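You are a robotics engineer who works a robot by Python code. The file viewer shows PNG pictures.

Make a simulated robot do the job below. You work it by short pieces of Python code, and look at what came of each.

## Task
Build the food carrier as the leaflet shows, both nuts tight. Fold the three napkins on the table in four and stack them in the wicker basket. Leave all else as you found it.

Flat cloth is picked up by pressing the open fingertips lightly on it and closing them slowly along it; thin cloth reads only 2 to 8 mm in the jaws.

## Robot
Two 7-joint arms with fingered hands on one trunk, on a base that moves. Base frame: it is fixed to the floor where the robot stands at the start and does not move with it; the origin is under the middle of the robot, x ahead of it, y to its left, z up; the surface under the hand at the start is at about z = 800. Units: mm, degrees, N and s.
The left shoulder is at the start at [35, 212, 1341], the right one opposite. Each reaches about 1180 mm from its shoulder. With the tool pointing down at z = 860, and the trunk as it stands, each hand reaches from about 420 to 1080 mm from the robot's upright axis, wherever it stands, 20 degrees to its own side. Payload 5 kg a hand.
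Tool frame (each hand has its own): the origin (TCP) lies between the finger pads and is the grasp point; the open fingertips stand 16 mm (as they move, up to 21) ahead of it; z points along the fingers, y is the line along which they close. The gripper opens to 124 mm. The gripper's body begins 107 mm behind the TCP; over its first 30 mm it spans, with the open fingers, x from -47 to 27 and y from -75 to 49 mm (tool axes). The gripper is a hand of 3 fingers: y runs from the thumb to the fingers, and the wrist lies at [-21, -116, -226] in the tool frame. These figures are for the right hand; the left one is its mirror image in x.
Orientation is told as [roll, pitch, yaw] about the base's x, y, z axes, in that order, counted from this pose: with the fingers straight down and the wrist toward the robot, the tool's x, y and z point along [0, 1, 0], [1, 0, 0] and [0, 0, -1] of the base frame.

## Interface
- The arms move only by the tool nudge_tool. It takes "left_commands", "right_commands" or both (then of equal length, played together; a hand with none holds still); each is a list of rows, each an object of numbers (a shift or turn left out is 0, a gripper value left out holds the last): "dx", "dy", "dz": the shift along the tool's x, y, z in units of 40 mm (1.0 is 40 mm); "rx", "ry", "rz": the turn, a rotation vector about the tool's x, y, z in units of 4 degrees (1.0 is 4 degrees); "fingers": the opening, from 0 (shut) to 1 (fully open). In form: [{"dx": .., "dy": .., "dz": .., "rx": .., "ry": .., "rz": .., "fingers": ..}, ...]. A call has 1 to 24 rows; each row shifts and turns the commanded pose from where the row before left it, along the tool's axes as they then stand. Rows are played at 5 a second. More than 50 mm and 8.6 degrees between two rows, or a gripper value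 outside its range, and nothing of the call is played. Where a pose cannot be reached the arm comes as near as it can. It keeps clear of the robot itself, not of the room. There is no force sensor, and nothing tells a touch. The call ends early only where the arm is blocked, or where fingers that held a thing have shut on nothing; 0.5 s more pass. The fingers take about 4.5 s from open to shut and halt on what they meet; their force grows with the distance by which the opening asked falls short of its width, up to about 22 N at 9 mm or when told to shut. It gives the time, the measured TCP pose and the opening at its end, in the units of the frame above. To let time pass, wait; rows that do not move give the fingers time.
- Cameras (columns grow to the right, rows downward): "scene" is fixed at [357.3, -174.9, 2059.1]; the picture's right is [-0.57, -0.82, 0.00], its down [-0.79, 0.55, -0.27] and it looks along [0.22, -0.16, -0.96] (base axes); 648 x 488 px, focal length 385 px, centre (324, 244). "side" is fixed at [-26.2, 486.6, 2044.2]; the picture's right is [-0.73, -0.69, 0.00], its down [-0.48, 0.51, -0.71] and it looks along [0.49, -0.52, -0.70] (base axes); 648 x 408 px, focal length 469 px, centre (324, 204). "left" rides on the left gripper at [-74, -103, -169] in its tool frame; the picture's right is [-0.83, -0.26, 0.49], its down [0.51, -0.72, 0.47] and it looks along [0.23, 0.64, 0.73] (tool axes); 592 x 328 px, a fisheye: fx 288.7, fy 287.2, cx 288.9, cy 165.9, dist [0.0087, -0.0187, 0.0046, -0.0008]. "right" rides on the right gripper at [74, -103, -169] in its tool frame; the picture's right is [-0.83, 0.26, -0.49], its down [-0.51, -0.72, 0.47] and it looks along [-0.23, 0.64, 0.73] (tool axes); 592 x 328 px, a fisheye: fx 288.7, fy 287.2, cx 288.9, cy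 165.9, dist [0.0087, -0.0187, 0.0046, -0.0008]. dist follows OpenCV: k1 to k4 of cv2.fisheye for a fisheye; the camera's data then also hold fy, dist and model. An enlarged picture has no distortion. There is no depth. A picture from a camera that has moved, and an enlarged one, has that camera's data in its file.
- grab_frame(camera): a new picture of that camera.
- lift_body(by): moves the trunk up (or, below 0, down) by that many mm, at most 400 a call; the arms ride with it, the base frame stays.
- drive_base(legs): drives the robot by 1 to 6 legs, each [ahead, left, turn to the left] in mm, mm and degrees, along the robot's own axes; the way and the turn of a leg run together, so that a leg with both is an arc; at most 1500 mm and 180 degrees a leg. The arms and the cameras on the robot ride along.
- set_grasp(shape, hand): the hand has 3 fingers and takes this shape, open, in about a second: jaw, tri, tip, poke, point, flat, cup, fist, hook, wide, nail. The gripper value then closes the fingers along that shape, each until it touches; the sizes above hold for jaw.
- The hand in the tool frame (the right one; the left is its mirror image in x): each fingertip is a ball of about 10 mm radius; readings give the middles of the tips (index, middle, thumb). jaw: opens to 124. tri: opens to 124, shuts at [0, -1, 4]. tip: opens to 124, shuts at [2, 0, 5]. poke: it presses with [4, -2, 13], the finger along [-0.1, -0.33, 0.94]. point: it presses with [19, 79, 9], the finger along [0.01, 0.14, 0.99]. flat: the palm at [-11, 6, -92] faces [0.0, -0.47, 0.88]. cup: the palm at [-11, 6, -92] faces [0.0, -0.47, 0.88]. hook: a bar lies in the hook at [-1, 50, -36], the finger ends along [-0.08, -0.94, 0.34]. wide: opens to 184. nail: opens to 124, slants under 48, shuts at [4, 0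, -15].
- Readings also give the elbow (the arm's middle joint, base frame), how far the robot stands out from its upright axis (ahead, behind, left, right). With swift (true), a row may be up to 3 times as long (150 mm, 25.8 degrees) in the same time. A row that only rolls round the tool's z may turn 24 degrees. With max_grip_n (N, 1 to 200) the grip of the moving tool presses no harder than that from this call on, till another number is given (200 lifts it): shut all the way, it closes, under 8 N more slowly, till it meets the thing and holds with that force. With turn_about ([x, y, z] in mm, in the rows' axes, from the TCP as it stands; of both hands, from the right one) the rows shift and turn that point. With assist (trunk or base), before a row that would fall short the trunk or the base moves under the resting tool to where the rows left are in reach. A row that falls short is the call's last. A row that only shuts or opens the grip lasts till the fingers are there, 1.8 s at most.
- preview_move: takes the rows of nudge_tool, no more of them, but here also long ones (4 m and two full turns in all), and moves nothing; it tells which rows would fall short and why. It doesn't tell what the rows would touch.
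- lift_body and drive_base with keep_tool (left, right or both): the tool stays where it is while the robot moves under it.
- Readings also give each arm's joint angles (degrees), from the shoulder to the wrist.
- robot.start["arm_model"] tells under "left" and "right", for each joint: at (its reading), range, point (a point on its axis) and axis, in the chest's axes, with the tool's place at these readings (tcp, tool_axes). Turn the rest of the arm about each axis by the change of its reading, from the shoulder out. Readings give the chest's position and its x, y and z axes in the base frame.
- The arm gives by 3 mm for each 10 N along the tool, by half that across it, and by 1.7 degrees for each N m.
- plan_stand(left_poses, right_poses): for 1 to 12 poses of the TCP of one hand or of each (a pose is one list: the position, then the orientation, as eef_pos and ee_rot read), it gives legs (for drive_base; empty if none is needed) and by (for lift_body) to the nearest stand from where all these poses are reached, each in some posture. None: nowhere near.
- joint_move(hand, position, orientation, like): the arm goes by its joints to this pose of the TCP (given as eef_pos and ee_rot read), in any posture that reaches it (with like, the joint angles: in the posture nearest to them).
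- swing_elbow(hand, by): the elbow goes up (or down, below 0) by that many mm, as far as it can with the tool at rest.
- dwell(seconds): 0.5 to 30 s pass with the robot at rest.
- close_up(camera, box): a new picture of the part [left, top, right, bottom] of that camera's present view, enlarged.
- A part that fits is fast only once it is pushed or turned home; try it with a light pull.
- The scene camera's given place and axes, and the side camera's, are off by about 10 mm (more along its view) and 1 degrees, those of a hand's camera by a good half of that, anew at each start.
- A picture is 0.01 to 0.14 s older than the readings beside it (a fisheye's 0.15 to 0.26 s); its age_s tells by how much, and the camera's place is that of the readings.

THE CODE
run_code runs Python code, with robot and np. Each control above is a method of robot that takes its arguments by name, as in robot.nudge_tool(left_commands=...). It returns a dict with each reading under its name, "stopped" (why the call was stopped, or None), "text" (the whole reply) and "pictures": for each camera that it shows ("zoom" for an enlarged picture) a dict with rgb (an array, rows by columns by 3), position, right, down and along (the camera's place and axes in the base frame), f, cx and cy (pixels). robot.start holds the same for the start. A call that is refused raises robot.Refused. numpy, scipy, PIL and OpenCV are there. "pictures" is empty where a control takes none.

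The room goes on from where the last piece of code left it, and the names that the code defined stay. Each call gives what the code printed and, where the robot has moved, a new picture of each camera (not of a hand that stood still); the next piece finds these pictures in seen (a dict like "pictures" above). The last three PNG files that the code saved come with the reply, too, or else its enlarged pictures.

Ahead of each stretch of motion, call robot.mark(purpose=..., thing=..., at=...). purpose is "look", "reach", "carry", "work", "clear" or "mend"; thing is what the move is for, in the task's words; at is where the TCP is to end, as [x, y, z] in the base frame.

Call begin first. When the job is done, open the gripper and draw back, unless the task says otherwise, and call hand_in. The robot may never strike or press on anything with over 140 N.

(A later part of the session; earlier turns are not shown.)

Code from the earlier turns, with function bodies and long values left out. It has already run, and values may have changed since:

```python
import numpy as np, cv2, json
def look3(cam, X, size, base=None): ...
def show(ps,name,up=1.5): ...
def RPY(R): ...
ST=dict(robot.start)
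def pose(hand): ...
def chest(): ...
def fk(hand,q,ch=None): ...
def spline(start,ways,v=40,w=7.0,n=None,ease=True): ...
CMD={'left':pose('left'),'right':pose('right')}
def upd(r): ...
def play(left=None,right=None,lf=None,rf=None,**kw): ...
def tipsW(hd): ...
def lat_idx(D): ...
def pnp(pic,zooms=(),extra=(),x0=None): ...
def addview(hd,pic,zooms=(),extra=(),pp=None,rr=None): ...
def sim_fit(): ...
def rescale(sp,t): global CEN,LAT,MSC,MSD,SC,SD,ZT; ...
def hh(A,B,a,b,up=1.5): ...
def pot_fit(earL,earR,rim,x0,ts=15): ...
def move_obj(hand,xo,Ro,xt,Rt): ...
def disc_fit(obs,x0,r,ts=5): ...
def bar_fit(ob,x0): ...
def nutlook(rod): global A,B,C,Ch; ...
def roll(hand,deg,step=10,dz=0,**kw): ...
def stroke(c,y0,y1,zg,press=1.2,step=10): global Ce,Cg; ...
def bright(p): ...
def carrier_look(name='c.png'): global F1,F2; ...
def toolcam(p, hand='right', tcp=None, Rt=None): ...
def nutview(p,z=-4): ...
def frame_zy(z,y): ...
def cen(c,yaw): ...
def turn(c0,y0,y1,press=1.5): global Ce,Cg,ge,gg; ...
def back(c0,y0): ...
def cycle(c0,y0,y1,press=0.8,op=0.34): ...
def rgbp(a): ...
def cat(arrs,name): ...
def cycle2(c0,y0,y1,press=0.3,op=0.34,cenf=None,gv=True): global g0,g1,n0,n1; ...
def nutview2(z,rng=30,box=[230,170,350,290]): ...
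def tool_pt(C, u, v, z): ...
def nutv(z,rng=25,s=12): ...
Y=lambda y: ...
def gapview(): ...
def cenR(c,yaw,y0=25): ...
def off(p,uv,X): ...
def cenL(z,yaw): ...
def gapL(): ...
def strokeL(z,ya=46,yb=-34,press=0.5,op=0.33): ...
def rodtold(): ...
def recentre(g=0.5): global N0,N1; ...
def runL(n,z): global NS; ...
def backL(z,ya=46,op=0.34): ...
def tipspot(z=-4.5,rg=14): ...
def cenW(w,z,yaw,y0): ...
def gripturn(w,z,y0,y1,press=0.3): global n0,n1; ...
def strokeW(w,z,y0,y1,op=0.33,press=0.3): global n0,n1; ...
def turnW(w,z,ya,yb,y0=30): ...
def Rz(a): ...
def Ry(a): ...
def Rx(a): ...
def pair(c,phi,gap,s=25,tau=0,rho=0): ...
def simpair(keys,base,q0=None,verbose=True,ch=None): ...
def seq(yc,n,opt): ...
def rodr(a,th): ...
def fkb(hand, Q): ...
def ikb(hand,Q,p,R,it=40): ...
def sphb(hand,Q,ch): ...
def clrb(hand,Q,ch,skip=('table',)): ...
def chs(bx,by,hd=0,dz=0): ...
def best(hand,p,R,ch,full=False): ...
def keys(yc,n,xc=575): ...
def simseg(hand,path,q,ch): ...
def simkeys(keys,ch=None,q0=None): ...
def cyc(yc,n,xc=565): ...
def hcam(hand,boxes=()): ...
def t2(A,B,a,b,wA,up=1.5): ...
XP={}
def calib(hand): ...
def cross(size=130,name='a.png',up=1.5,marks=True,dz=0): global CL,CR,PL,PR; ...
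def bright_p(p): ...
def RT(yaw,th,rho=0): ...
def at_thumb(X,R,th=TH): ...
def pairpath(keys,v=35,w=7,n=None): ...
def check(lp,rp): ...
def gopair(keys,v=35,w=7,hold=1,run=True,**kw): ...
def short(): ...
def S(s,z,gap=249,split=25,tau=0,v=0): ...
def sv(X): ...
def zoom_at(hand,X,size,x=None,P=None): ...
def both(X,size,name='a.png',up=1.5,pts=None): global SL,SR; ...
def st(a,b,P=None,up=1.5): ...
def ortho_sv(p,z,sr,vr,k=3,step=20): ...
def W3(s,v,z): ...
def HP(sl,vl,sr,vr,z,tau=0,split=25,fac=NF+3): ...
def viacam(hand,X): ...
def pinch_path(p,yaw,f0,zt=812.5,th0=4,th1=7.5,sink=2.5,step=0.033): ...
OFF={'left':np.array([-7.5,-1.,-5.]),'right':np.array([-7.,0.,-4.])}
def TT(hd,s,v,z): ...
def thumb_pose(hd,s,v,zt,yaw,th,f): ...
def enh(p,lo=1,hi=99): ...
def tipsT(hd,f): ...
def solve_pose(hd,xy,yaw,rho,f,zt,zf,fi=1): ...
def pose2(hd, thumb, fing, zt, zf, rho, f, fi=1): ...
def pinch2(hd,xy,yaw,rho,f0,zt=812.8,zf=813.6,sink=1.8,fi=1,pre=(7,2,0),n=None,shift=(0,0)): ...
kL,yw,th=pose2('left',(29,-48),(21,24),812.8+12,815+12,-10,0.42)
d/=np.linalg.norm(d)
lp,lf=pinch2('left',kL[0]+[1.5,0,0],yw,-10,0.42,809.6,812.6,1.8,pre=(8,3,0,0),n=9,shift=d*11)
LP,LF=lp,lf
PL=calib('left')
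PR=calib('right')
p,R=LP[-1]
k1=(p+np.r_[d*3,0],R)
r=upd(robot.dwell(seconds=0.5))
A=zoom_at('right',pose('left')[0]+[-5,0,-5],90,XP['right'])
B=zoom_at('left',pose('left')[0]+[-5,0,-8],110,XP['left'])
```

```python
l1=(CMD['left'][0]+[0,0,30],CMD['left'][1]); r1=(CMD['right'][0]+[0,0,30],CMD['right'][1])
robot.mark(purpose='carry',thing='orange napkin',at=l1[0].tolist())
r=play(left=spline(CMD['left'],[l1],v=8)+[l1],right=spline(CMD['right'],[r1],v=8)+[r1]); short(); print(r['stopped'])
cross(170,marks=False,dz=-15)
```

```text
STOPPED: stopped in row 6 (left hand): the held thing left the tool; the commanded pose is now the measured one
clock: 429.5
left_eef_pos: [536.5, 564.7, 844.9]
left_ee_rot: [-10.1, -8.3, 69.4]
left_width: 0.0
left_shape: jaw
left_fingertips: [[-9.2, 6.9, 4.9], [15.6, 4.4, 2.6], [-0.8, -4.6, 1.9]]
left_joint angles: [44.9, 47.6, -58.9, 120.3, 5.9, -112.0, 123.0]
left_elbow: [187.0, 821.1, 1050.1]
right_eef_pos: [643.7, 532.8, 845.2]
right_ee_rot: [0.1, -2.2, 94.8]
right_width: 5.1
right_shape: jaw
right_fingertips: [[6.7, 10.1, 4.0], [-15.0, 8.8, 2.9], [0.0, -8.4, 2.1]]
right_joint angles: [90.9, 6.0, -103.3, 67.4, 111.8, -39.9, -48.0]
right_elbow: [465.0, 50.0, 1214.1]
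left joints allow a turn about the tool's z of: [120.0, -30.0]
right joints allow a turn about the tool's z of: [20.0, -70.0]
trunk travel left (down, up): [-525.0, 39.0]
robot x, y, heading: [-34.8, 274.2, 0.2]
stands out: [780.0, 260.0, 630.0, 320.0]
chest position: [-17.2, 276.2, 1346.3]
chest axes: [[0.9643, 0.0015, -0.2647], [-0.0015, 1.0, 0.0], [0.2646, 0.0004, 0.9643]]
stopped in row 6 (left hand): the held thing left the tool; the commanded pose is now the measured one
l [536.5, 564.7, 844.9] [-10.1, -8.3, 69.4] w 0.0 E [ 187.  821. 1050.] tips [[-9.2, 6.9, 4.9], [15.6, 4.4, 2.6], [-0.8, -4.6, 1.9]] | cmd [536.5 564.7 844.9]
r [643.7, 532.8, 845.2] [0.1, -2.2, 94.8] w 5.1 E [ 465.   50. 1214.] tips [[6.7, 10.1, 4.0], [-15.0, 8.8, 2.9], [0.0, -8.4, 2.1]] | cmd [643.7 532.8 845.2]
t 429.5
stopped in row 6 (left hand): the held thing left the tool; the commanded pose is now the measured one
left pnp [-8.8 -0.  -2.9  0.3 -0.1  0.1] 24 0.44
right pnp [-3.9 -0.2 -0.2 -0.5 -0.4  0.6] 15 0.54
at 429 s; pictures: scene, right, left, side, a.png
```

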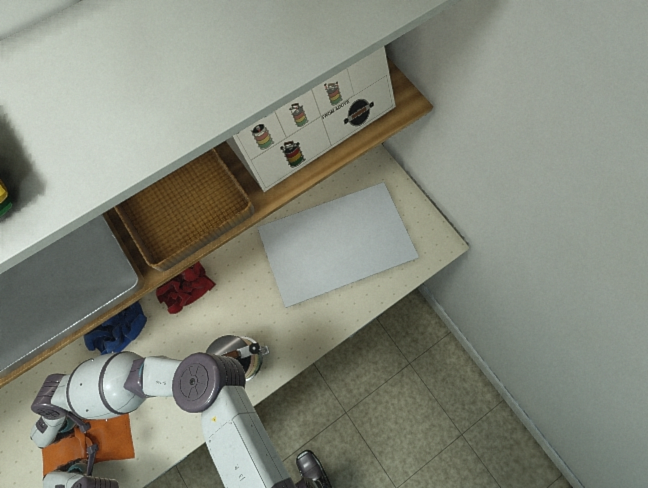

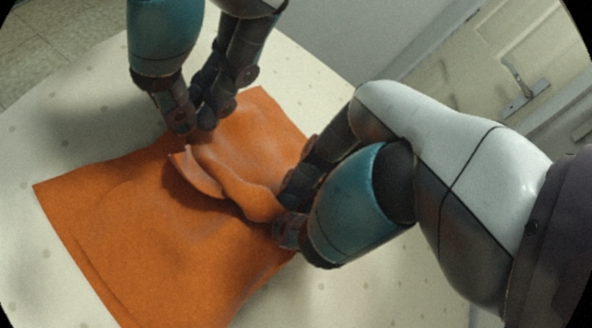

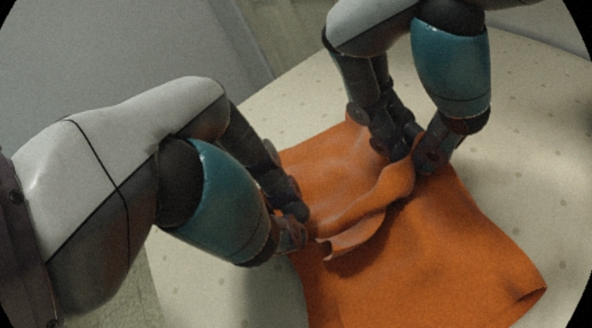

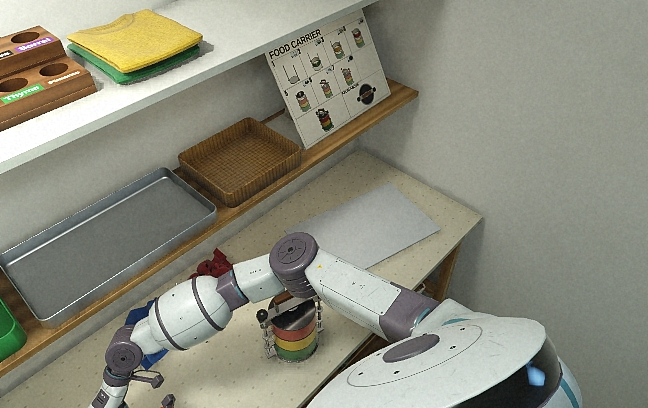

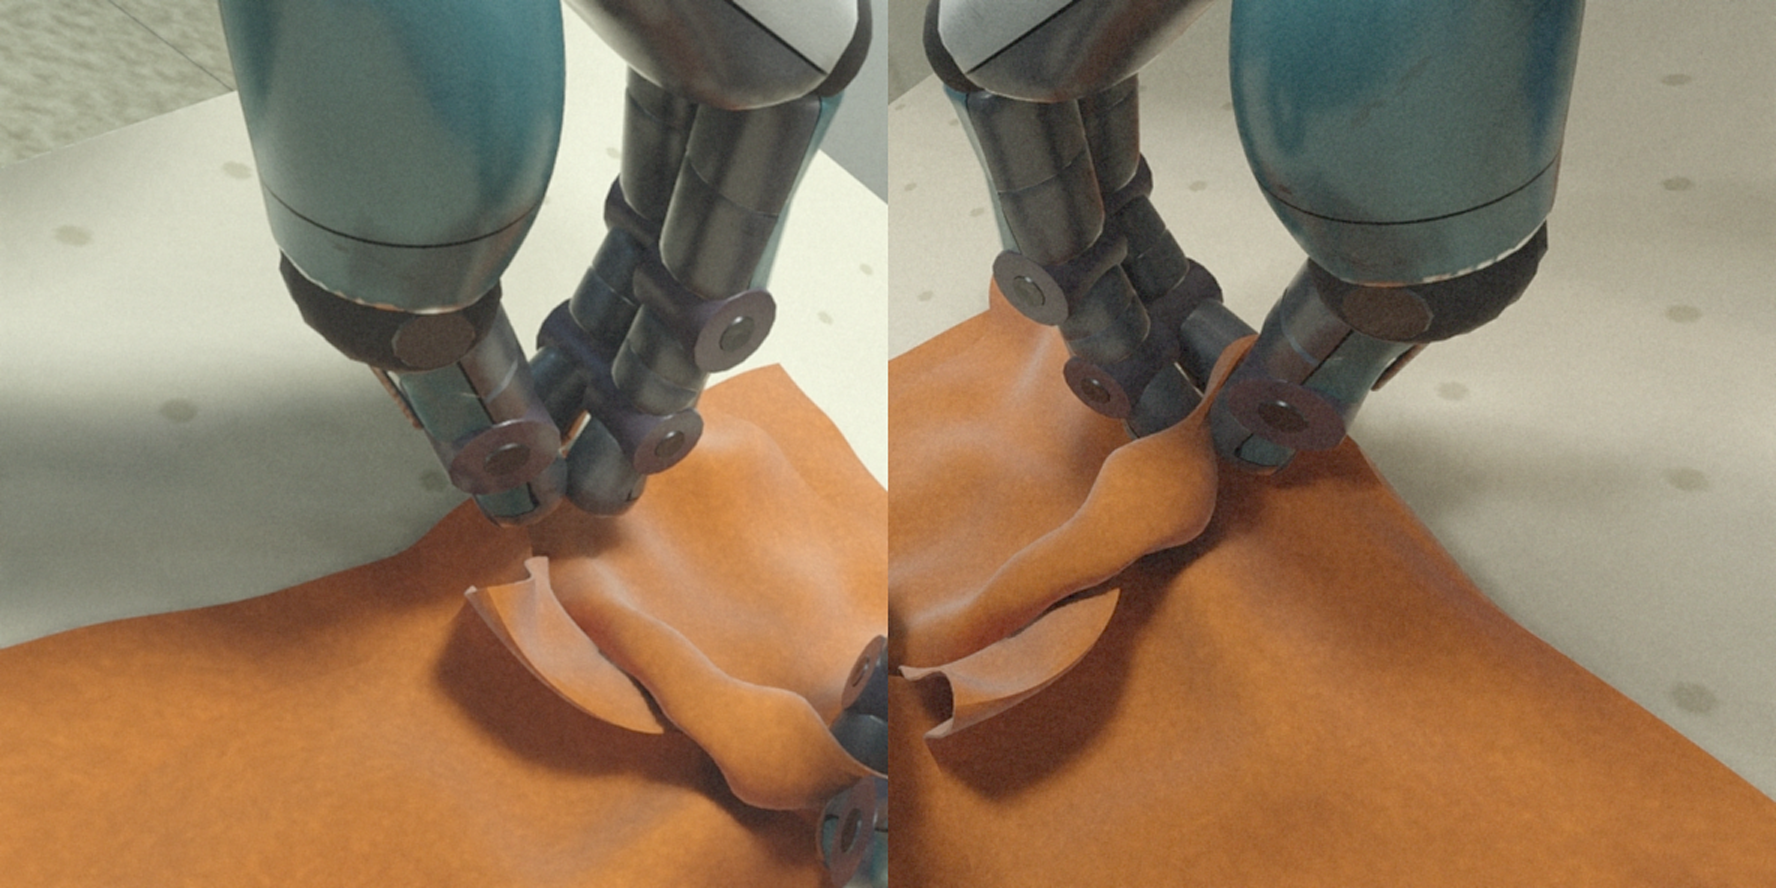

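```python
both(W3(35,-5,808),150)
cat([ortho_sv(PL,801,(-60,220),(-220,200),k=2),ortho_sv(PR,801,(-60,220),(-220,200),k=2)],'b.png')
z=look3('scene',W3(40,0,800),200); z2=look3('side',W3(60,-20,810),300); show([bright_p(z),bright_p(z2)],'c.png',1.3)
```

```text
at 429 s; pictures: a.png, b.png, c.png
```

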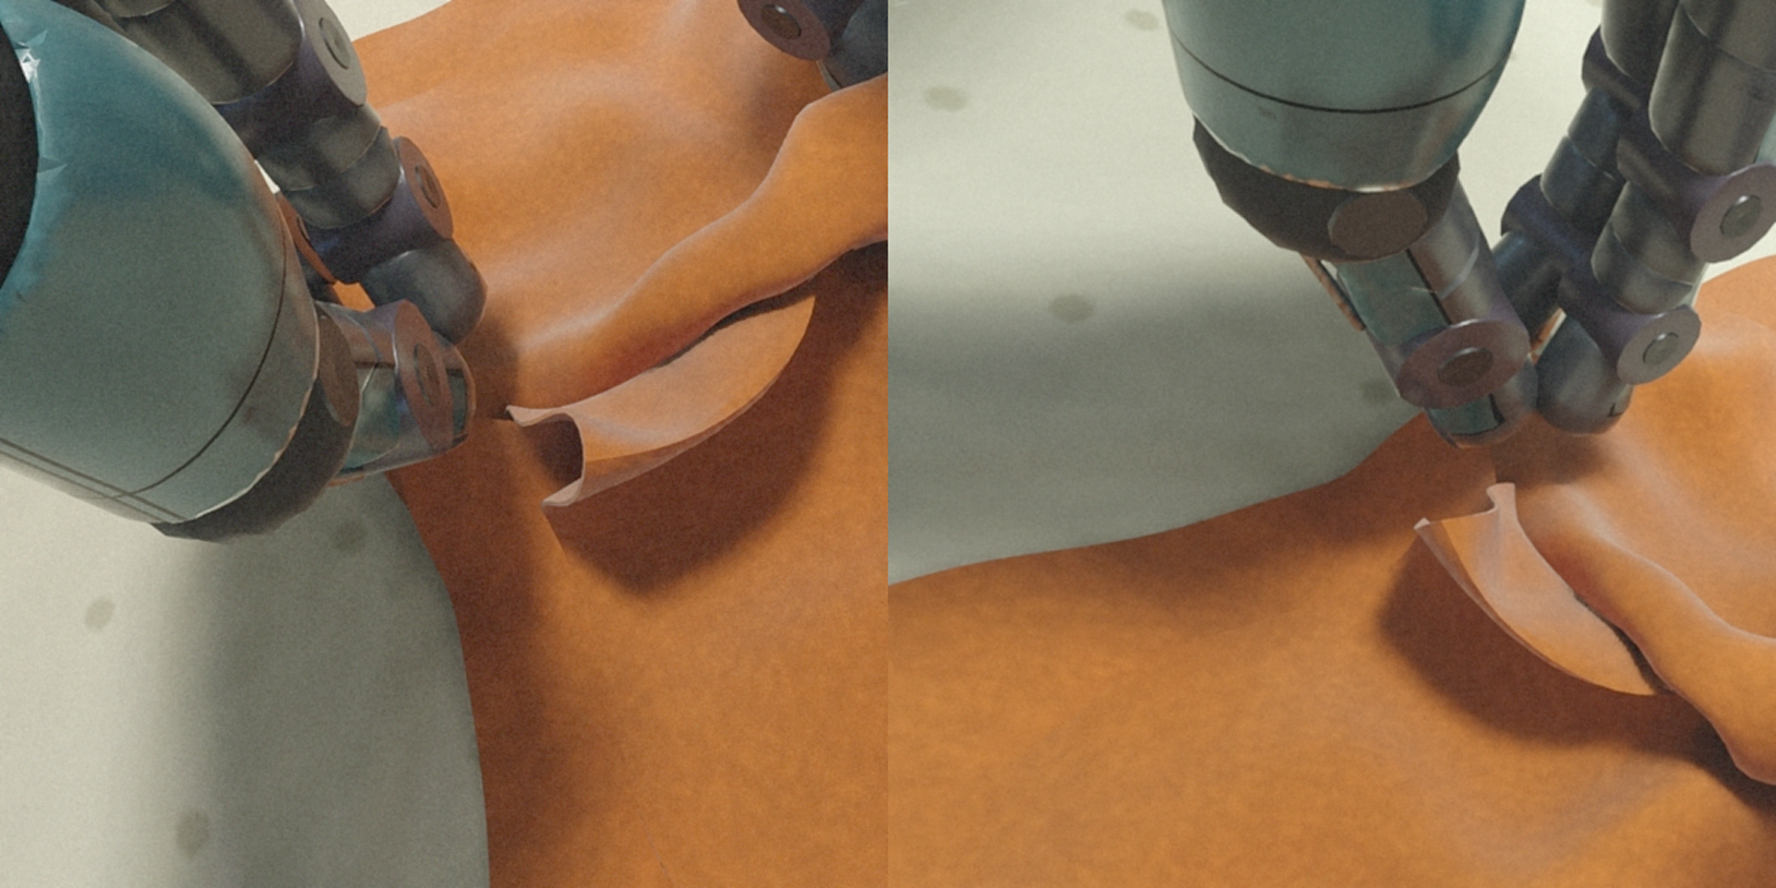

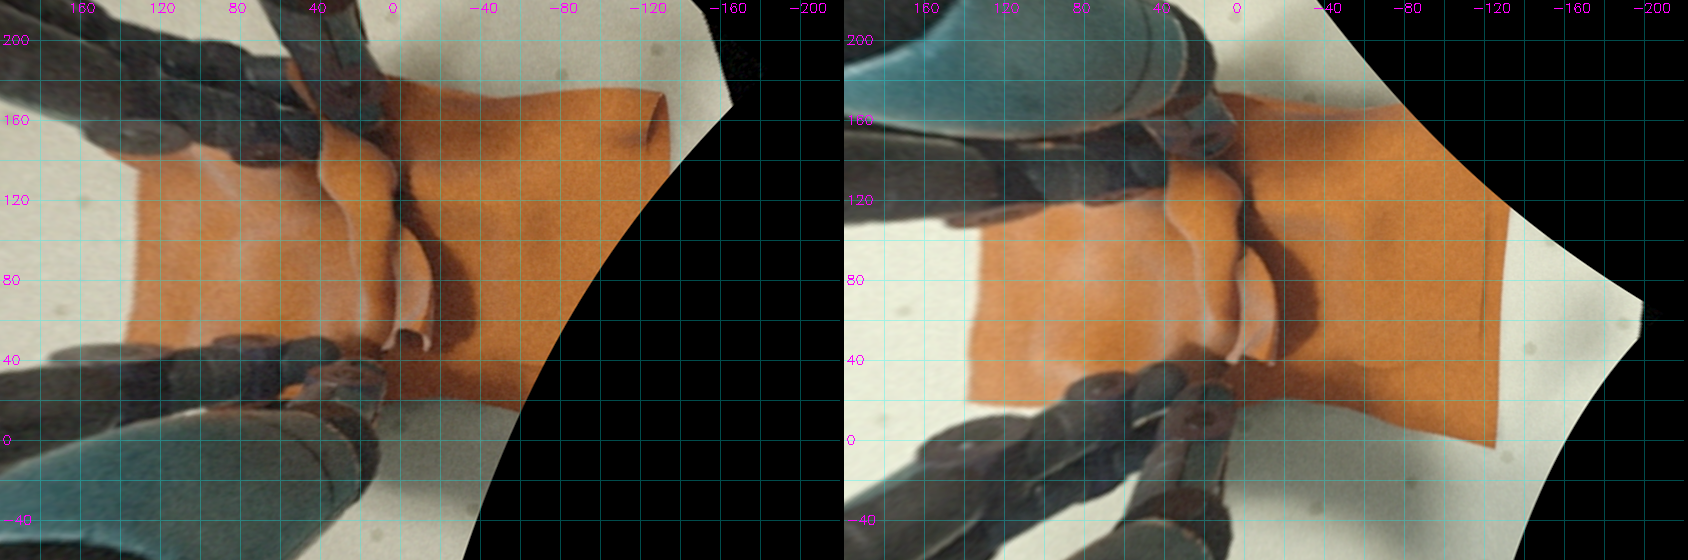

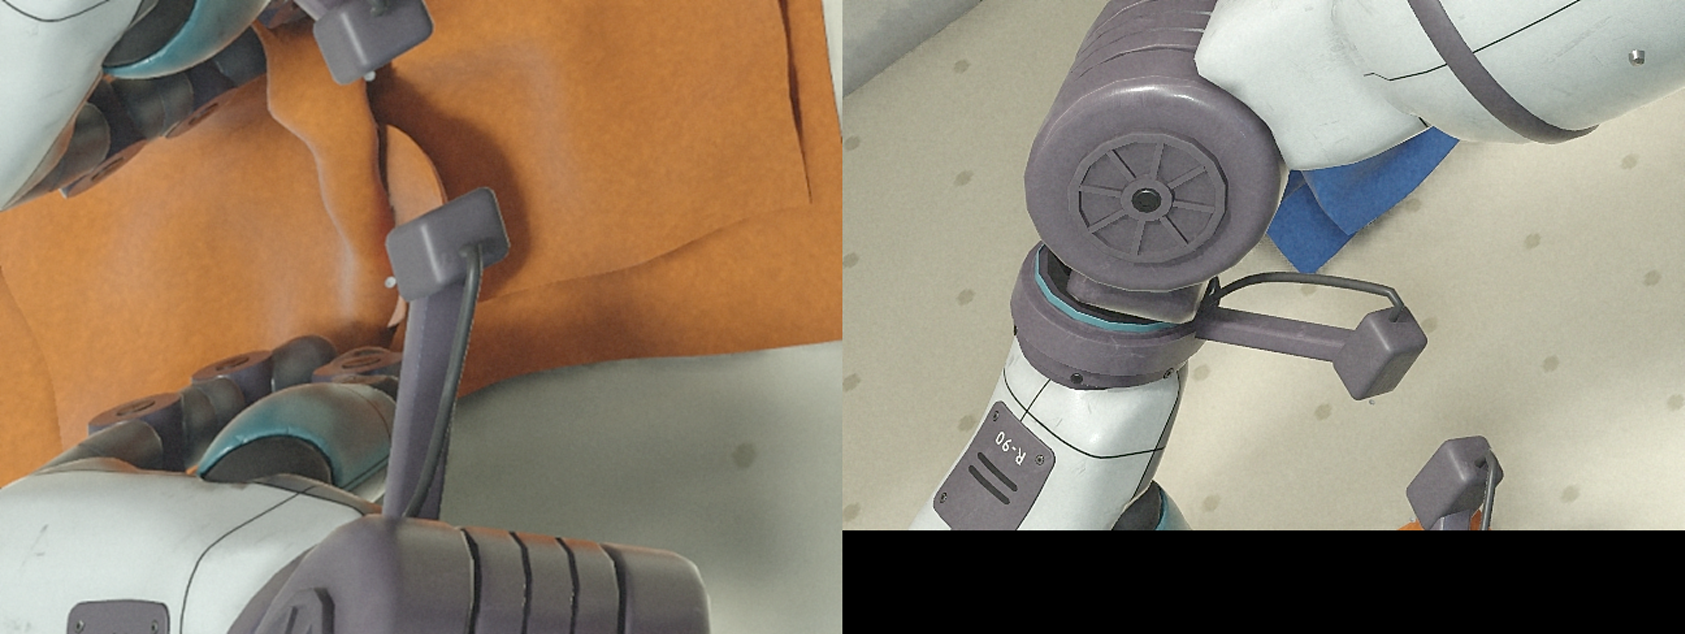

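```python
k=(TT('left',22,0,858),RT(64,8,-10))
lp=spline(CMD['left'],[k],n=6)
robot.mark(purpose='mend',thing='orange napkin',at=k[0].tolist())
if check(lp,None):
    r=play(left=lp+[k]*3,lf=0.5); short(); print(r['stopped'])
    PL=calib('left'); PR=calib('right')
    both(W3(30,5,806),130)
    cat([ortho_sv(enh(SL),802,(0,80),(-70,80),k=6,step=10),ortho_sv(enh(SR),802,(0,80),(-70,80),k=6,step=10)],'b.png')
```

```text
L err   0 clr  225 shelf   @0/6 mg   3 j6 q [45, 51, -59, 124, 6, -109, 121] E [177, 839, 1065]
l [523.4, 564.8, 858.2] [-10.0, -8.1, 64.0] w 61.9 E [ 176.  839. 1064.] tips [[-9.0, 39.6, 5.0], [15.2, 40.9, 5.1], [-0.1, -42.4, 4.0]] | cmd [523.8 564.3 858. ]
r [643.7, 532.8, 845.1] [0.1, -2.2, 94.8] w 1.4 E [ 465.   50. 1214.] tips [[9.1, 10.0, 4.2], [-14.7, 7.5, 3.0], [1.0, -8.4, 2.0]] | cmd [643.7 532.8 845.2]
t 431.4
None
left pnp [-8.   0.2 -2.7  0.3  0.1  0.2] 18 0.34
right pnp [-4.  -0.6 -0.7 -0.4 -0.4  0.5] 20 0.43
at 432 s; pictures: scene, right, left, side, a.png, b.png
```

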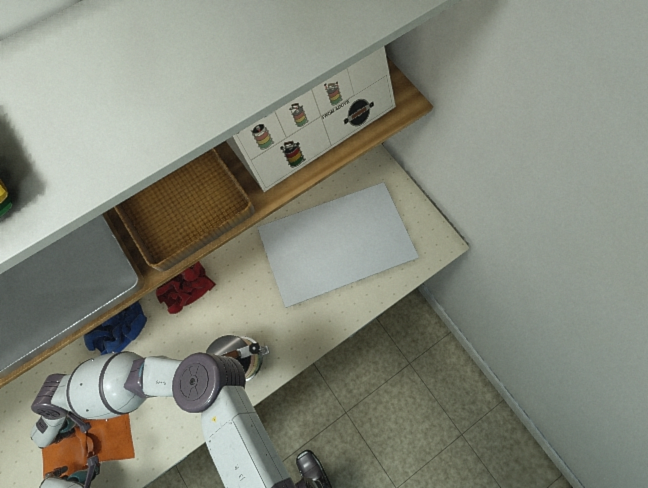

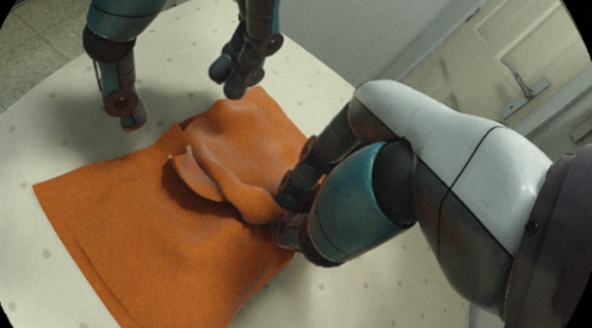

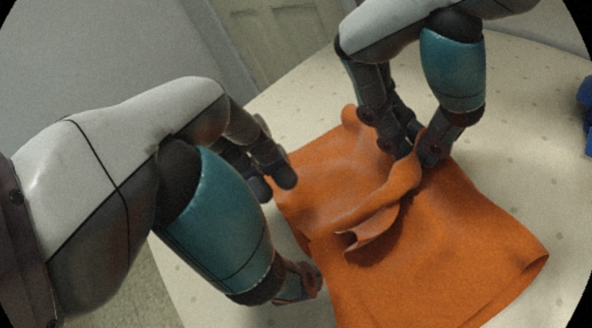

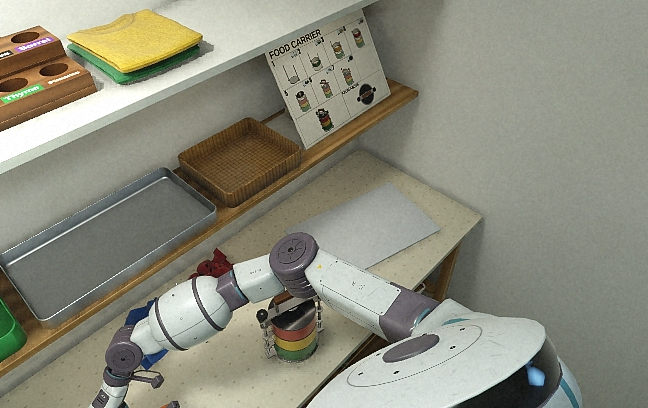

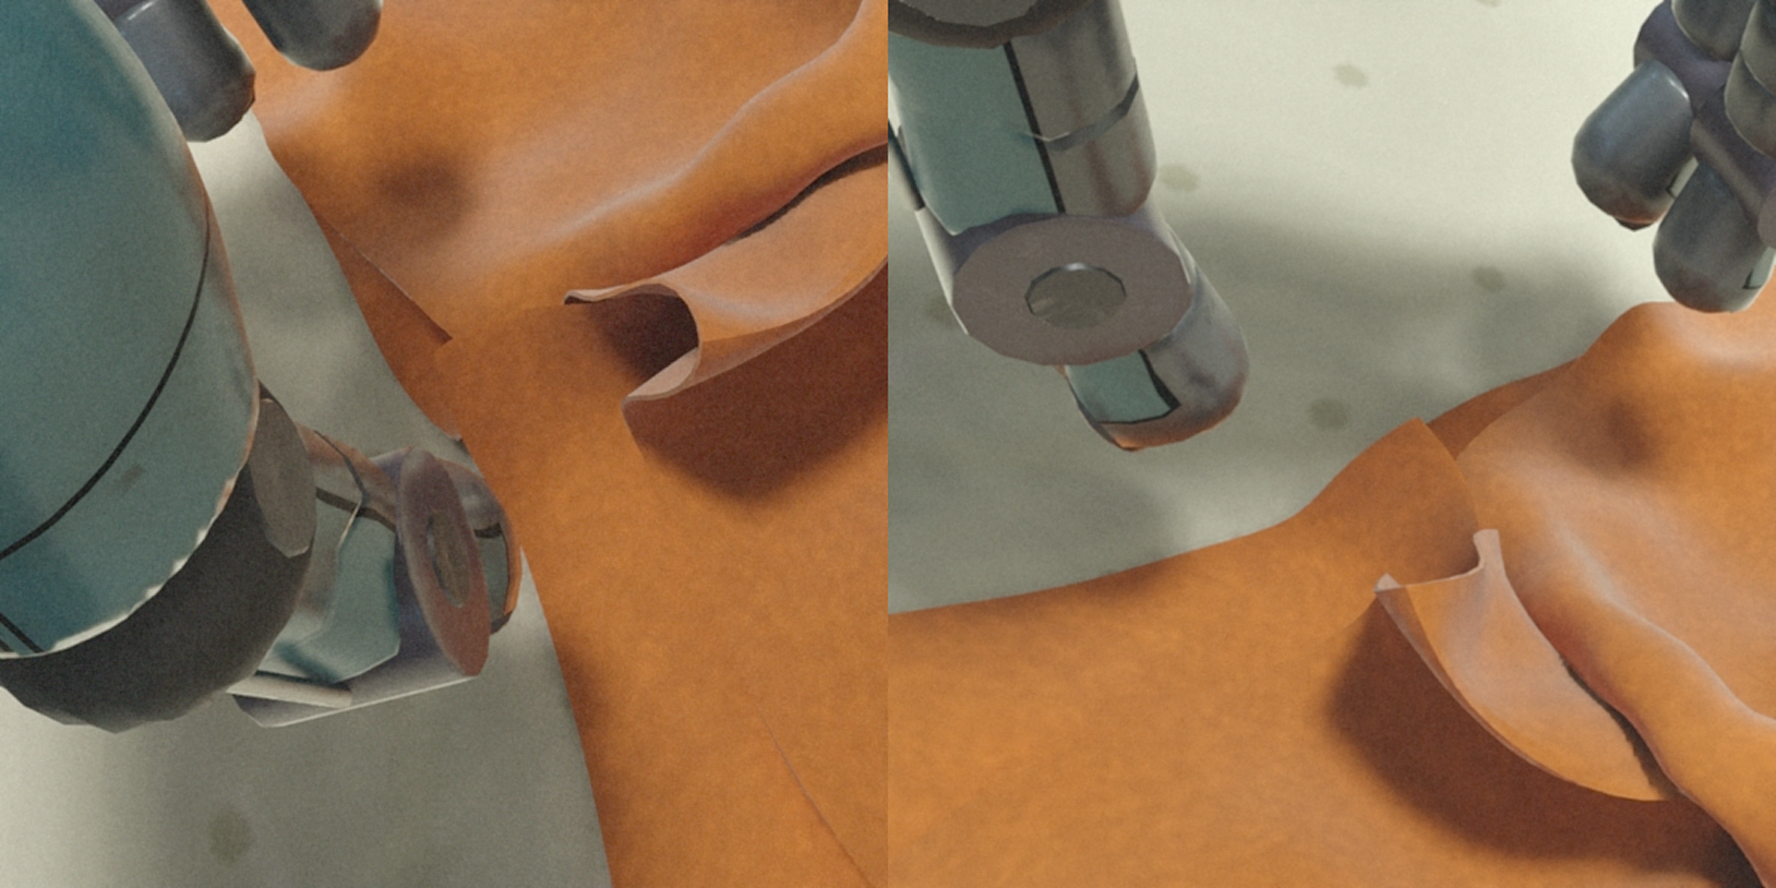

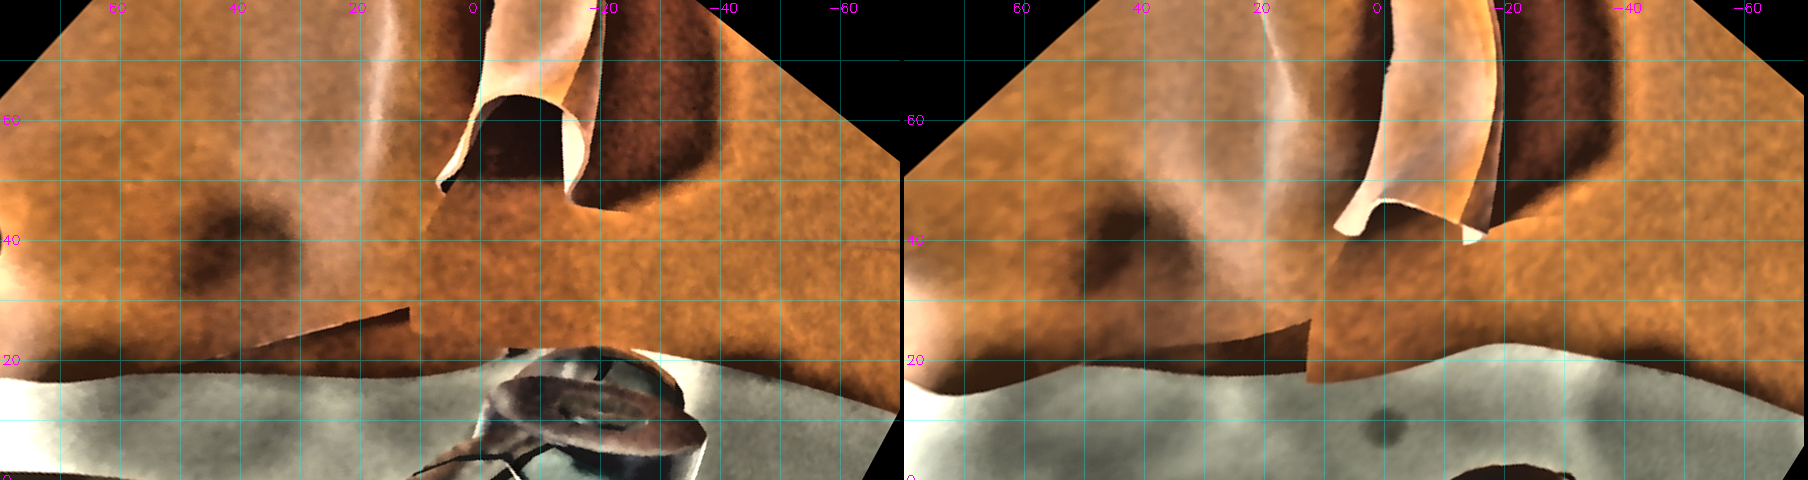

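```python
yc=560
def F1(x,z,tau=0,gap=249,split=25,y=None,fac=0): return pair([x,yc if y is None else y,z],fac,gap,split,tau)
keys=[('up',((W3(30,60,900),Y(20)),(W3(110,-50,900),Y(60)))),('corn',((W3(50,120,830),Y(-37)),(W3(80,-100,830),Y(13)))),('lift',F1(520,1000,0,fac=-8)),('hang',F1(400,1100,10)),('out',F1(350,1065,10)),('fw',F1(510,945,20)),('back',F1(450,920,12)),('down',F1(386,828,4)),
      ('rise',((np.array([340,680,880]),RT(-15,20)),(np.array([420,470,880]),RT(45,4)))),
      ('clamp',((np.array([366,560,803]),RT(10,52)),(np.array([495,560,822]),RT(85,4)))),
      ('lift2',((np.array([400,560,1000]),RT(0,35)),(np.array([530,545,1000]),RT(80,10)))),
      ('turn',((np.array([540,470,1180]),RT(-35,25)),(np.array([620,365,1180]),RT(48,15)))),
      ('over',((np.array([650,300,1300]),RT(-50,25)),(np.array([655,168,1300]),RT(22,20)))),
      ('front',((np.array([760,-35,1350]),RT(-55,28)),(np.array([760,-167,1350]),RT(20,30)))),
      ('basket',((np.array([935,-35,1205]),RT(-55,25)),(np.array([935,-167,1205]),RT(20,30))))]
q=simkeys(keys)
```

```text
l up      err   0 clr  189 shelf   @7/8 mg   7 j6 q [51, 70, -59, 125, 28, -74, 80] E [131, 926, 1194]
l corn    err   0 clr  188 shelf   @9/10 mg  19 j4 q [59, 73, -71, 103, 79, -32, -11] E [127, 937, 1227]
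l lift    err   0 clr  139 shelf   @5/6 mg  26 j4 q [67, 86, -64, 117, 82, -43, -2] E [65, 963, 1310]
l hang    err   0 clr  153 shelf   @0/6 mg   2 j4 q [68, 112, -67, 141, 71, -28, 18] E [-109, 944, 1442]
l out     err  10 clr  306 shelf   @0/3 mg   0 j4 q [69, 117, -77, 144, 61, -21, 22] E [-144, 930, 1457]
l fw      err   0 clr  222 shelf   @5/6 mg   0 j4 q [86, 92, -103, 126, 11, -19, 60] E [13, 967, 1328]
l back    err   0 clr  234 shelf   @0/3 mg  14 j4 q [83, 95, -102, 129, 26, -21, 46] E [-11, 968, 1338]
l down    err   0 clr  284 shelf   @0/4 mg  15 j4 q [79, 93, -110, 126, 16, -20, 55] E [5, 968, 1325]
l rise    err   0 clr  363 shelf   @0/4 mg   9 j4 q [96, 106, -133, 135, -42, -22, 107] E [-106, 955, 1334]
l clamp   err   0 clr  410 carrier @6/7 mg   0 j3 q [67, 54, -138, 123, -60, -113, 129] E [222, 861, 1135]
l lift2   err  94 clr  326 shelf   @5/6 mg   0 j4 q [104, 87, -141, 144, -37, -70, 107] E [46, 965, 1312]
l turn    err 105 clr  193 tray    @7/8 mg   0 j4 q [133, 79, -121, 137, 50, -30, 48] E [119, 951, 1383]
l over    err   0 clr  132 upshelf @6/7 mg   7 j4 q [141, 49, -119, 116, 84, -20, 29] E [288, 827, 1524]
l front   err   0 clr   35 upshelf @9/10 mg  28 j3 q [131, 9, -108, 79, 92, -19, 28] E [437, 529, 1538]
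l basket  err   0 clr   12 wallB   @6/7 mg  15 j2 q [106, -8, -87, 31, 114, -34, -30] E [471, 390, 1347]
r up      err   0 clr   41 shelf   @0/6 mg  21 j3 q [109, 10, -122, 96, 58, -28, 49] E [479, 8, 1354]
r corn    err   0 clr   75 handle  @7/8 mg  26 j3 q [92, 12, -112, 104, 31, -71, 99] E [462, -5, 1221]
r lift    err   0 clr   85 nutL    @0/6 mg  23 j4 q [105, 17, -105, 120, 44, -78, 95] E [470, -43, 1326]
r hang    err   0 clr  186 handle  @0/5 mg   6 j4 q [112, 14, -101, 137, 43, -91, 101] E [473, -15, 1393]
r out     err   0 clr  220 upshelf @0/3 mg   3 j4 q [109, 9, -104, 141, 39, -97, 108] E [480, 23, 1364]
r fw      err   0 clr  137 handle  @5/6 mg   4 j4 q [104, 13, -119, 123, 16, -82, 103] E [475, -11, 1313]
r back    err   0 clr  138 handle  @0/3 mg  18 j4 q [101, 12, -119, 126, 21, -82, 104] E [474, -7, 1291]
r down    err   0 clr   95 handle  @3/4 mg  18 j4 q [93, 11, -123, 123, 18, -80, 108] E [463, 6, 1221]
r rise    err   0 clr  101 handle  @0/4 mg  20 j4 q [103, 12, -122, 121, 23, -58, 93] E [475, -8, 1301]
r clamp   err   0 clr  115 handle  @1/7 mg  10 j3 q [111, -4, -137, 92, 31, -5, 69] E [478, 123, 1360]
r lift2   err   0 clr  138 shelf   @5/6 mg  11 j3 q [126, 4, -132, 103, 36, -4, 73] E [459, 60, 1489]
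r turn    err   0 clr  101 tray    @6/8 mg  14 j3 q [144, 26, -133, 117, 46, -19, 82] E [364, -120, 1597]
r over    err   0 clr  107 tray    @0/7 mg   3 j3 q [163, 41, -143, 123, 56, -29, 82] E [227, -235, 1641]
r front   err   0 clr   89 upshelf @9/10 mg   0 j3 q [159, 69, -141, 96, 109, -22, -2] E [139, -373, 1481]
r basket  err   0 clr  -18 leaf1   @6/7 mg   7 j3 q [119, 54, -113, 67, 133, -18, -34] E [305, -304, 1397]
at 432 s; pictures: none, as the robot has not moved
```

```python
def simall(keys,ch=None,q0=None,hands=('left','right')):
    o={}
    for i,hd in enumerate(('left','right')):
        if hd not in hands: continue
        c=ch or chest(); c=(c[0].copy(),c[1].copy())
        q=np.array(ST[hd+'_joint angles'] if q0 is None else q0[hd],float); t,TR,_,_=fk(hd,q,c); cur=(t,TR)
        for nm,k in keys:
            if nm=='base':
                d=np.array(k,float); mins=[]
                for f_ in np.linspace(0,1,8):
                    cc,n_,E=clrb(hd,q[None],(c[0]+d*f_,c[1])); mins.append((cc[0],n_[0]))
                c=(c[0]+d,c[1]); cur=(cur[0]+d,cur[1]); print(hd[0],'base   ',k,'clr %d %s'%min(mins),cur[0].round()); continue
            if k[i] is None: continue
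            q,s=simseg(hd,spline(cur,[k[i]],v=40,w=7),q,c); cur=k[i]; print(hd[0],'%-7s'%nm,s)
        o[hd]=q
    return o
A_=lambda *a:np.array(a,float)
keys=[('up',((W3(30,60,900),Y(20)),(W3(110,-50,900),Y(60)))),('corn',((W3(50,120,830),Y(-37)),(W3(80,-100,830),Y(13)))),('lift',F1(560,1000,0,fac=-8)),('hang',F1(535,1110,5)),('base',(-185,0,0)),('out',F1(355,1065,5)),('fw',F1(510,945,20)),('back',F1(450,920,12)),('down',F1(386,828,4)),
      ('rise',((A_(330,650,870),RT(-10,25)),(A_(420,470,880),RT(45,4)))),
      ('clamp',((A_(366,560,803),RT(10,52)),(A_(495,560,822),RT(80,4)))),
      ('lift2',((A_(400,550,1000),RT(0,35)),(A_(530,535,1000),RT(75,10)))),
      ('turn',((A_(470,470,1150),RT(-35,25)),(A_(550,365,1150),RT(45,15)))),
      ('over',((A_(480,320,1330),RT(-55,28)),(A_(480,188,1330),RT(20,28)))),
      ('base',(200,-355,0)),
      ('front',((A_(760,-35,1350),RT(-55,28)),(A_(760,-167,1350),RT(20,30)))),
      ('basket',((A_(935,-35,1205),RT(-55,25)),(A_(935,-167,1205),RT(20,30))))]
q=simall(keys)
```

```text
l up      err   0 clr  189 shelf   @7/8 mg   7 j6 q [51, 70, -59, 125, 28, -74, 80] E [131, 926, 1194]
l corn    err   0 clr  188 shelf   @9/10 mg  19 j4 q [59, 73, -71, 103, 79, -32, -11] E [127, 937, 1227]
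l lift    err   0 clr  101 shelf   @5/6 mg  31 j4 q [69, 81, -64, 112, 83, -46, -4] E [97, 955, 1289]
l hang    err   0 clr  105 shelf   @0/4 mg  19 j4 q [73, 91, -60, 124, 79, -47, 12] E [32, 967, 1343]
l base    (-185, 0, 0) clr 153 shelf [ 350.  684. 1110.]
l out     err   0 clr  327 shelf   @1/2 mg  20 j4 q [70, 89, -62, 123, 75, -43, 13] E [-145, 966, 1334]
l fw      err   0 clr  222 shelf   @5/6 mg  22 j4 q [63, 73, -66, 103, 49, -24, 20] E [-45, 935, 1235]
l back    err   0 clr  234 shelf   @0/3 mg  36 j4 q [63, 76, -68, 108, 56, -28, 18] E [-68, 945, 1252]
l down    err   0 clr  284 shelf   @0/4 mg  36 j4 q [57, 76, -72, 107, 55, -27, 19] E [-76, 944, 1238]
l rise    err   0 clr  364 shelf   @0/5 mg  20 j4 q [22, 82, -49, 124, -25, -32, 99] E [-149, 958, 1251]
l clamp   err   0 clr  410 carrier @5/6 mg  20 j4 q [15, 51, -49, 112, -67, -61, 110] E [-161, 840, 1016]
l lift2   err   0 clr  347 shelf   @6/7 mg  10 j4 q [33, 67, -44, 133, -12, -57, 80] E [-97, 919, 1150]
l turn    err   0 clr  253 shelf   @6/7 mg  10 j4 q [72, 66, -56, 121, 60, -40, 23] E [11, 915, 1239]
l over    err   0 clr  226 upshelf @6/7 mg  23 j4 q [91, 48, -54, 112, 84, -52, 6] E [150, 827, 1276]
l base    (200, -355, 0) clr 91 upshelf [ 680.  -35. 1330.]
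l front   err   0 clr   38 upshelf @3/4 mg  34 j4 q [94, 42, -54, 98, 88, -54, -4] E [389, 431, 1286]
l basket  err   0 clr   12 wallB   @6/7 mg  48 j4 q [90, 26, -56, 63, 94, -52, -32] E [448, 319, 1245]
r up      err   0 clr   41 shelf   @0/6 mg  21 j3 q [109, 10, -122, 96, 58, -28, 49] E [479, 8, 1354]
r corn    err   0 clr   75 handle  @7/8 mg  26 j3 q [92, 12, -112, 104, 31, -71, 99] E [462, -5, 1221]
r lift    err   0 clr   84 nutL    @0/6 mg  28 j4 q [105, 18, -105, 116, 45, -74, 92] E [469, -47, 1331]
r hang    err   0 clr  135 shelf   @0/4 mg  22 j4 q [114, 20, -100, 121, 51, -74, 84] E [459, -68, 1402]
r base    (-185, 0, 0) clr 153 shelf [ 350.  436. 1110.]
r out     err   0 clr  295 handle  @1/2 mg  23 j4 q [110, 20, -103, 120, 46, -73, 86] E [278, -64, 1374]
r fw      err   0 clr  165 carrier @5/6 mg  25 j4 q [100, 17, -111, 101, 19, -61, 87] E [282, -40, 1287]
r back    err   0 clr  168 carrier @0/3 mg  36 j3 q [99, 17, -111, 105, 26, -63, 87] E [280, -45, 1280]
r down    err   0 clr  150 carrier @3/4 mg  33 j3 q [93, 16, -113, 104, 26, -61, 89] E [272, -38, 1225]
r rise    err   0 clr  149 carrier @1/4 mg  31 j3 q [101, 15, -116, 99, 38, -40, 70] E [285, -31, 1293]
r clamp   err  43 clr  146 carrier @1/6 mg   0 j3 q [109, -12, -147, 62, 24, 18, 88] E [282, 185, 1344]
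r lift2   err   1 clr  151 shelf   @5/6 mg   0 j3 q [124, -4, -142, 75, 27, 17, 91] E [276, 118, 1470]
r turn    err   0 clr  145 shelf   @2/7 mg   4 j3 q [142, 16, -142, 100, 35, -7, 98] E [209, -43, 1596]
r over    err   0 clr  168 tray    @0/8 mg   2 j3 q [165, 39, -144, 124, 38, -32, 102] E [39, -217, 1660]
r base    (200, -355, 0) clr 123 upshelf [ 680. -167. 1330.]
r front   err   0 clr   89 upshelf @3/4 mg   2 j3 q [160, 35, -143, 113, 38, -26, 101] E [274, -546, 1656]
r basket  err   0 clr  -18 leaf1   @6/7 mg   4 j3 q [133, 29, -135, 85, 25, -18, 103] E [412, -496, 1520]
at 432 s; pictures: none, as the robot has not moved
```

```python
lp=spline(CMD['left'],[(W3(30,60,885),RT(20,5)),(W3(42,112,872),RT(-37,4))],v=35,w=7.5)
r0=(CMD['right'][0]+[0,0,4],CMD['right'][1])
rp=[CMD['right']]*3+[r0]+spline(r0,[(W3(125,-25,885),RT(72,3)),(W3(72,-100,872),RT(13,4))],v=35,w=7.5)
n=max(len(lp),len(rp)); lp=spline(CMD['left'],[(W3(30,60,885),RT(20,5)),(W3(42,112,872),RT(-37,4))],n=n)
robot.mark(purpose='mend',thing='orange napkin',at=rp[-1][0].tolist())
if check(lp,rp):
    r=play(left=lp+[lp[-1]],right=rp+[rp[-1]],lf=0.36,rf=0.36); short(); print(r['stopped'])
    PL=calib('left'); PR=calib('right')
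    cat([ortho_sv(PL,801,(-60,220),(-220,200),k=2),ortho_sv(PR,801,(-60,220),(-220,200),k=2)],'b.png')
    z=look3('scene',W3(80,0,800),400); show([bright_p(z)],'c.png',1.5)
```

```text
L err   0 clr  188 shelf   @14/16 mg   8 j6 q [62, 78, -73, 108, 81, -28, -10] E [107, 948, 1256]
R err   0 clr   35 shelf   @3/16 mg  21 j3 q [90, 15, -107, 109, 27, -77, 97] E [455, -22, 1208]
l [564.6, 666.6, 871.9] [0.1, -4.1, -36.8] w 44.9 E [ 105.  948. 1254.] tips [[-9.1, 31.2, 5.2], [14.5, 31.9, 4.5], [-0.1, -32.9, 2.6]] | cmd [564.6 666.3 872. ]
r [538.5, 453.8, 872.4] [-0.1, -4.1, 13.2] w 44.2 E [ 449.  -27. 1192.] tips [[8.1, 32.1, 5.4], [-14.9, 31.8, 5.2], [-0.3, -33.0, 3.6]] | cmd [538.7 453.8 872. ]
t 435.4
None
left pnp [-1.8 -0.9 -4.2  0.2  0.3 -0.3] 29 0.6
right pnp [-6.7 -0.3  2.  -0.8  0.9  0.3] 31 0.65
at 435 s; pictures: scene, right, left, side, b.png, c.png
```

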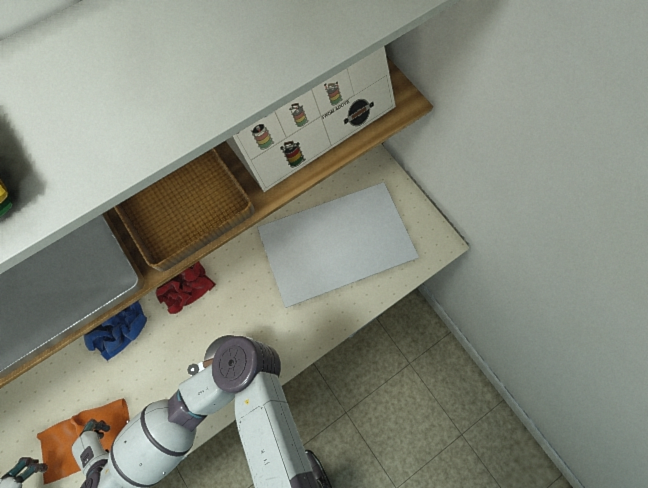

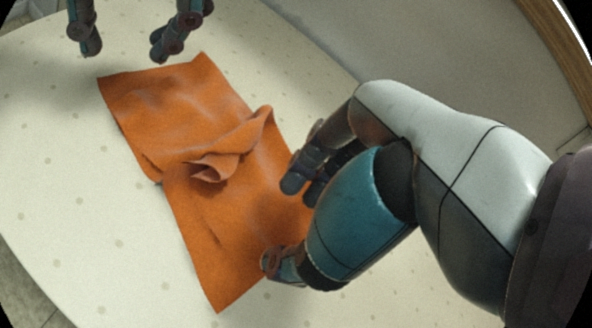

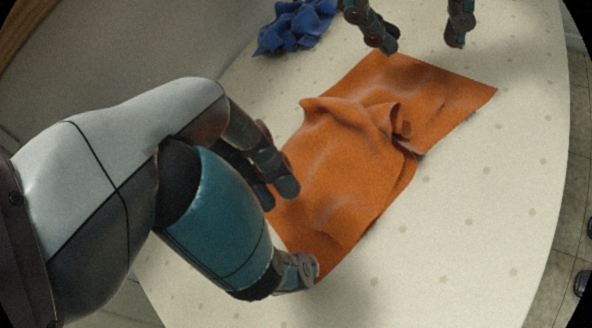

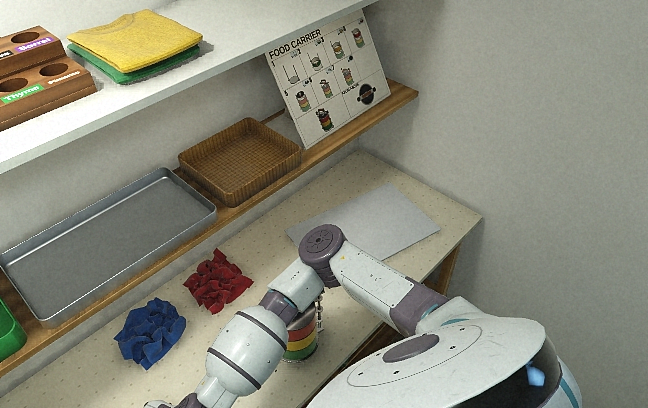

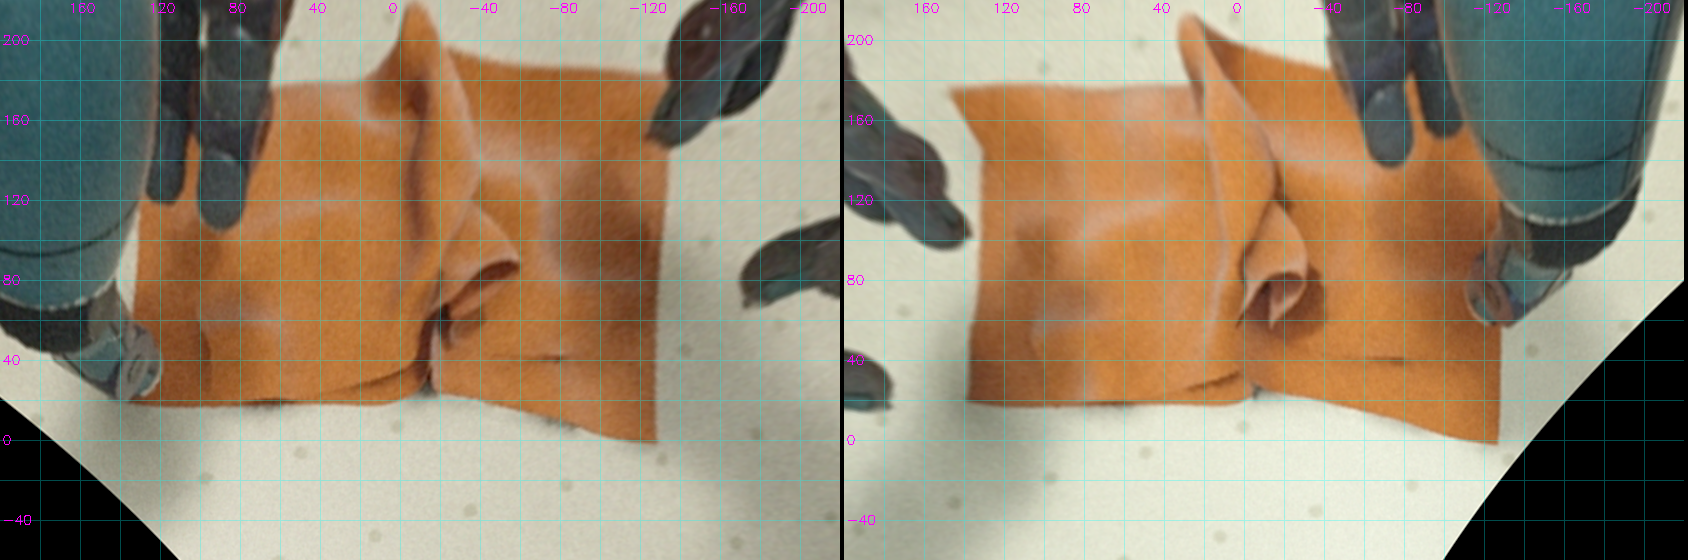

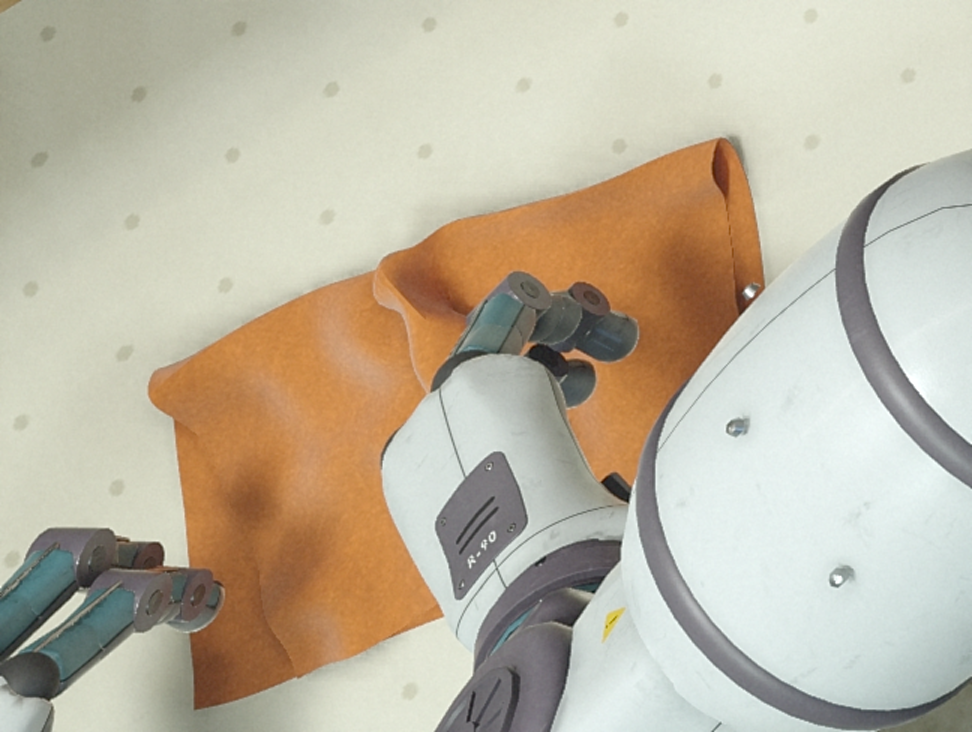

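```python
A=zoom_at('left',W3(35,95,802),120,XP['left']); B=zoom_at('right',W3(40,-105,802),120,XP['right'])
A2=zoom_at('right',W3(35,95,802),130,XP['right']); B2=zoom_at('left',W3(40,-105,802),130,XP['left'])
im1=np.hstack([ortho_sv(enh(A),802,(0,90),(50,150),k=4.5,step=10),ortho_sv(enh(A2),802,(0,90),(50,150),k=4.5,step=10)])
im2=np.hstack([ortho_sv(enh(B2),802,(0,90),(-150,-50),k=4.5,step=10),ortho_sv(enh(B),802,(0,90),(-150,-50),k=4.5,step=10)])
cat([im1,im2],'b.png')
cross(130)
```

```text
left pnp [-1.7 -0.8 -4.4  0.2  0.3 -0.3] 30 0.68
right pnp [-6.7 -0.3  2.  -0.8  0.9  0.3] 33 0.53
at 435 s; pictures: b.png, a.png
```

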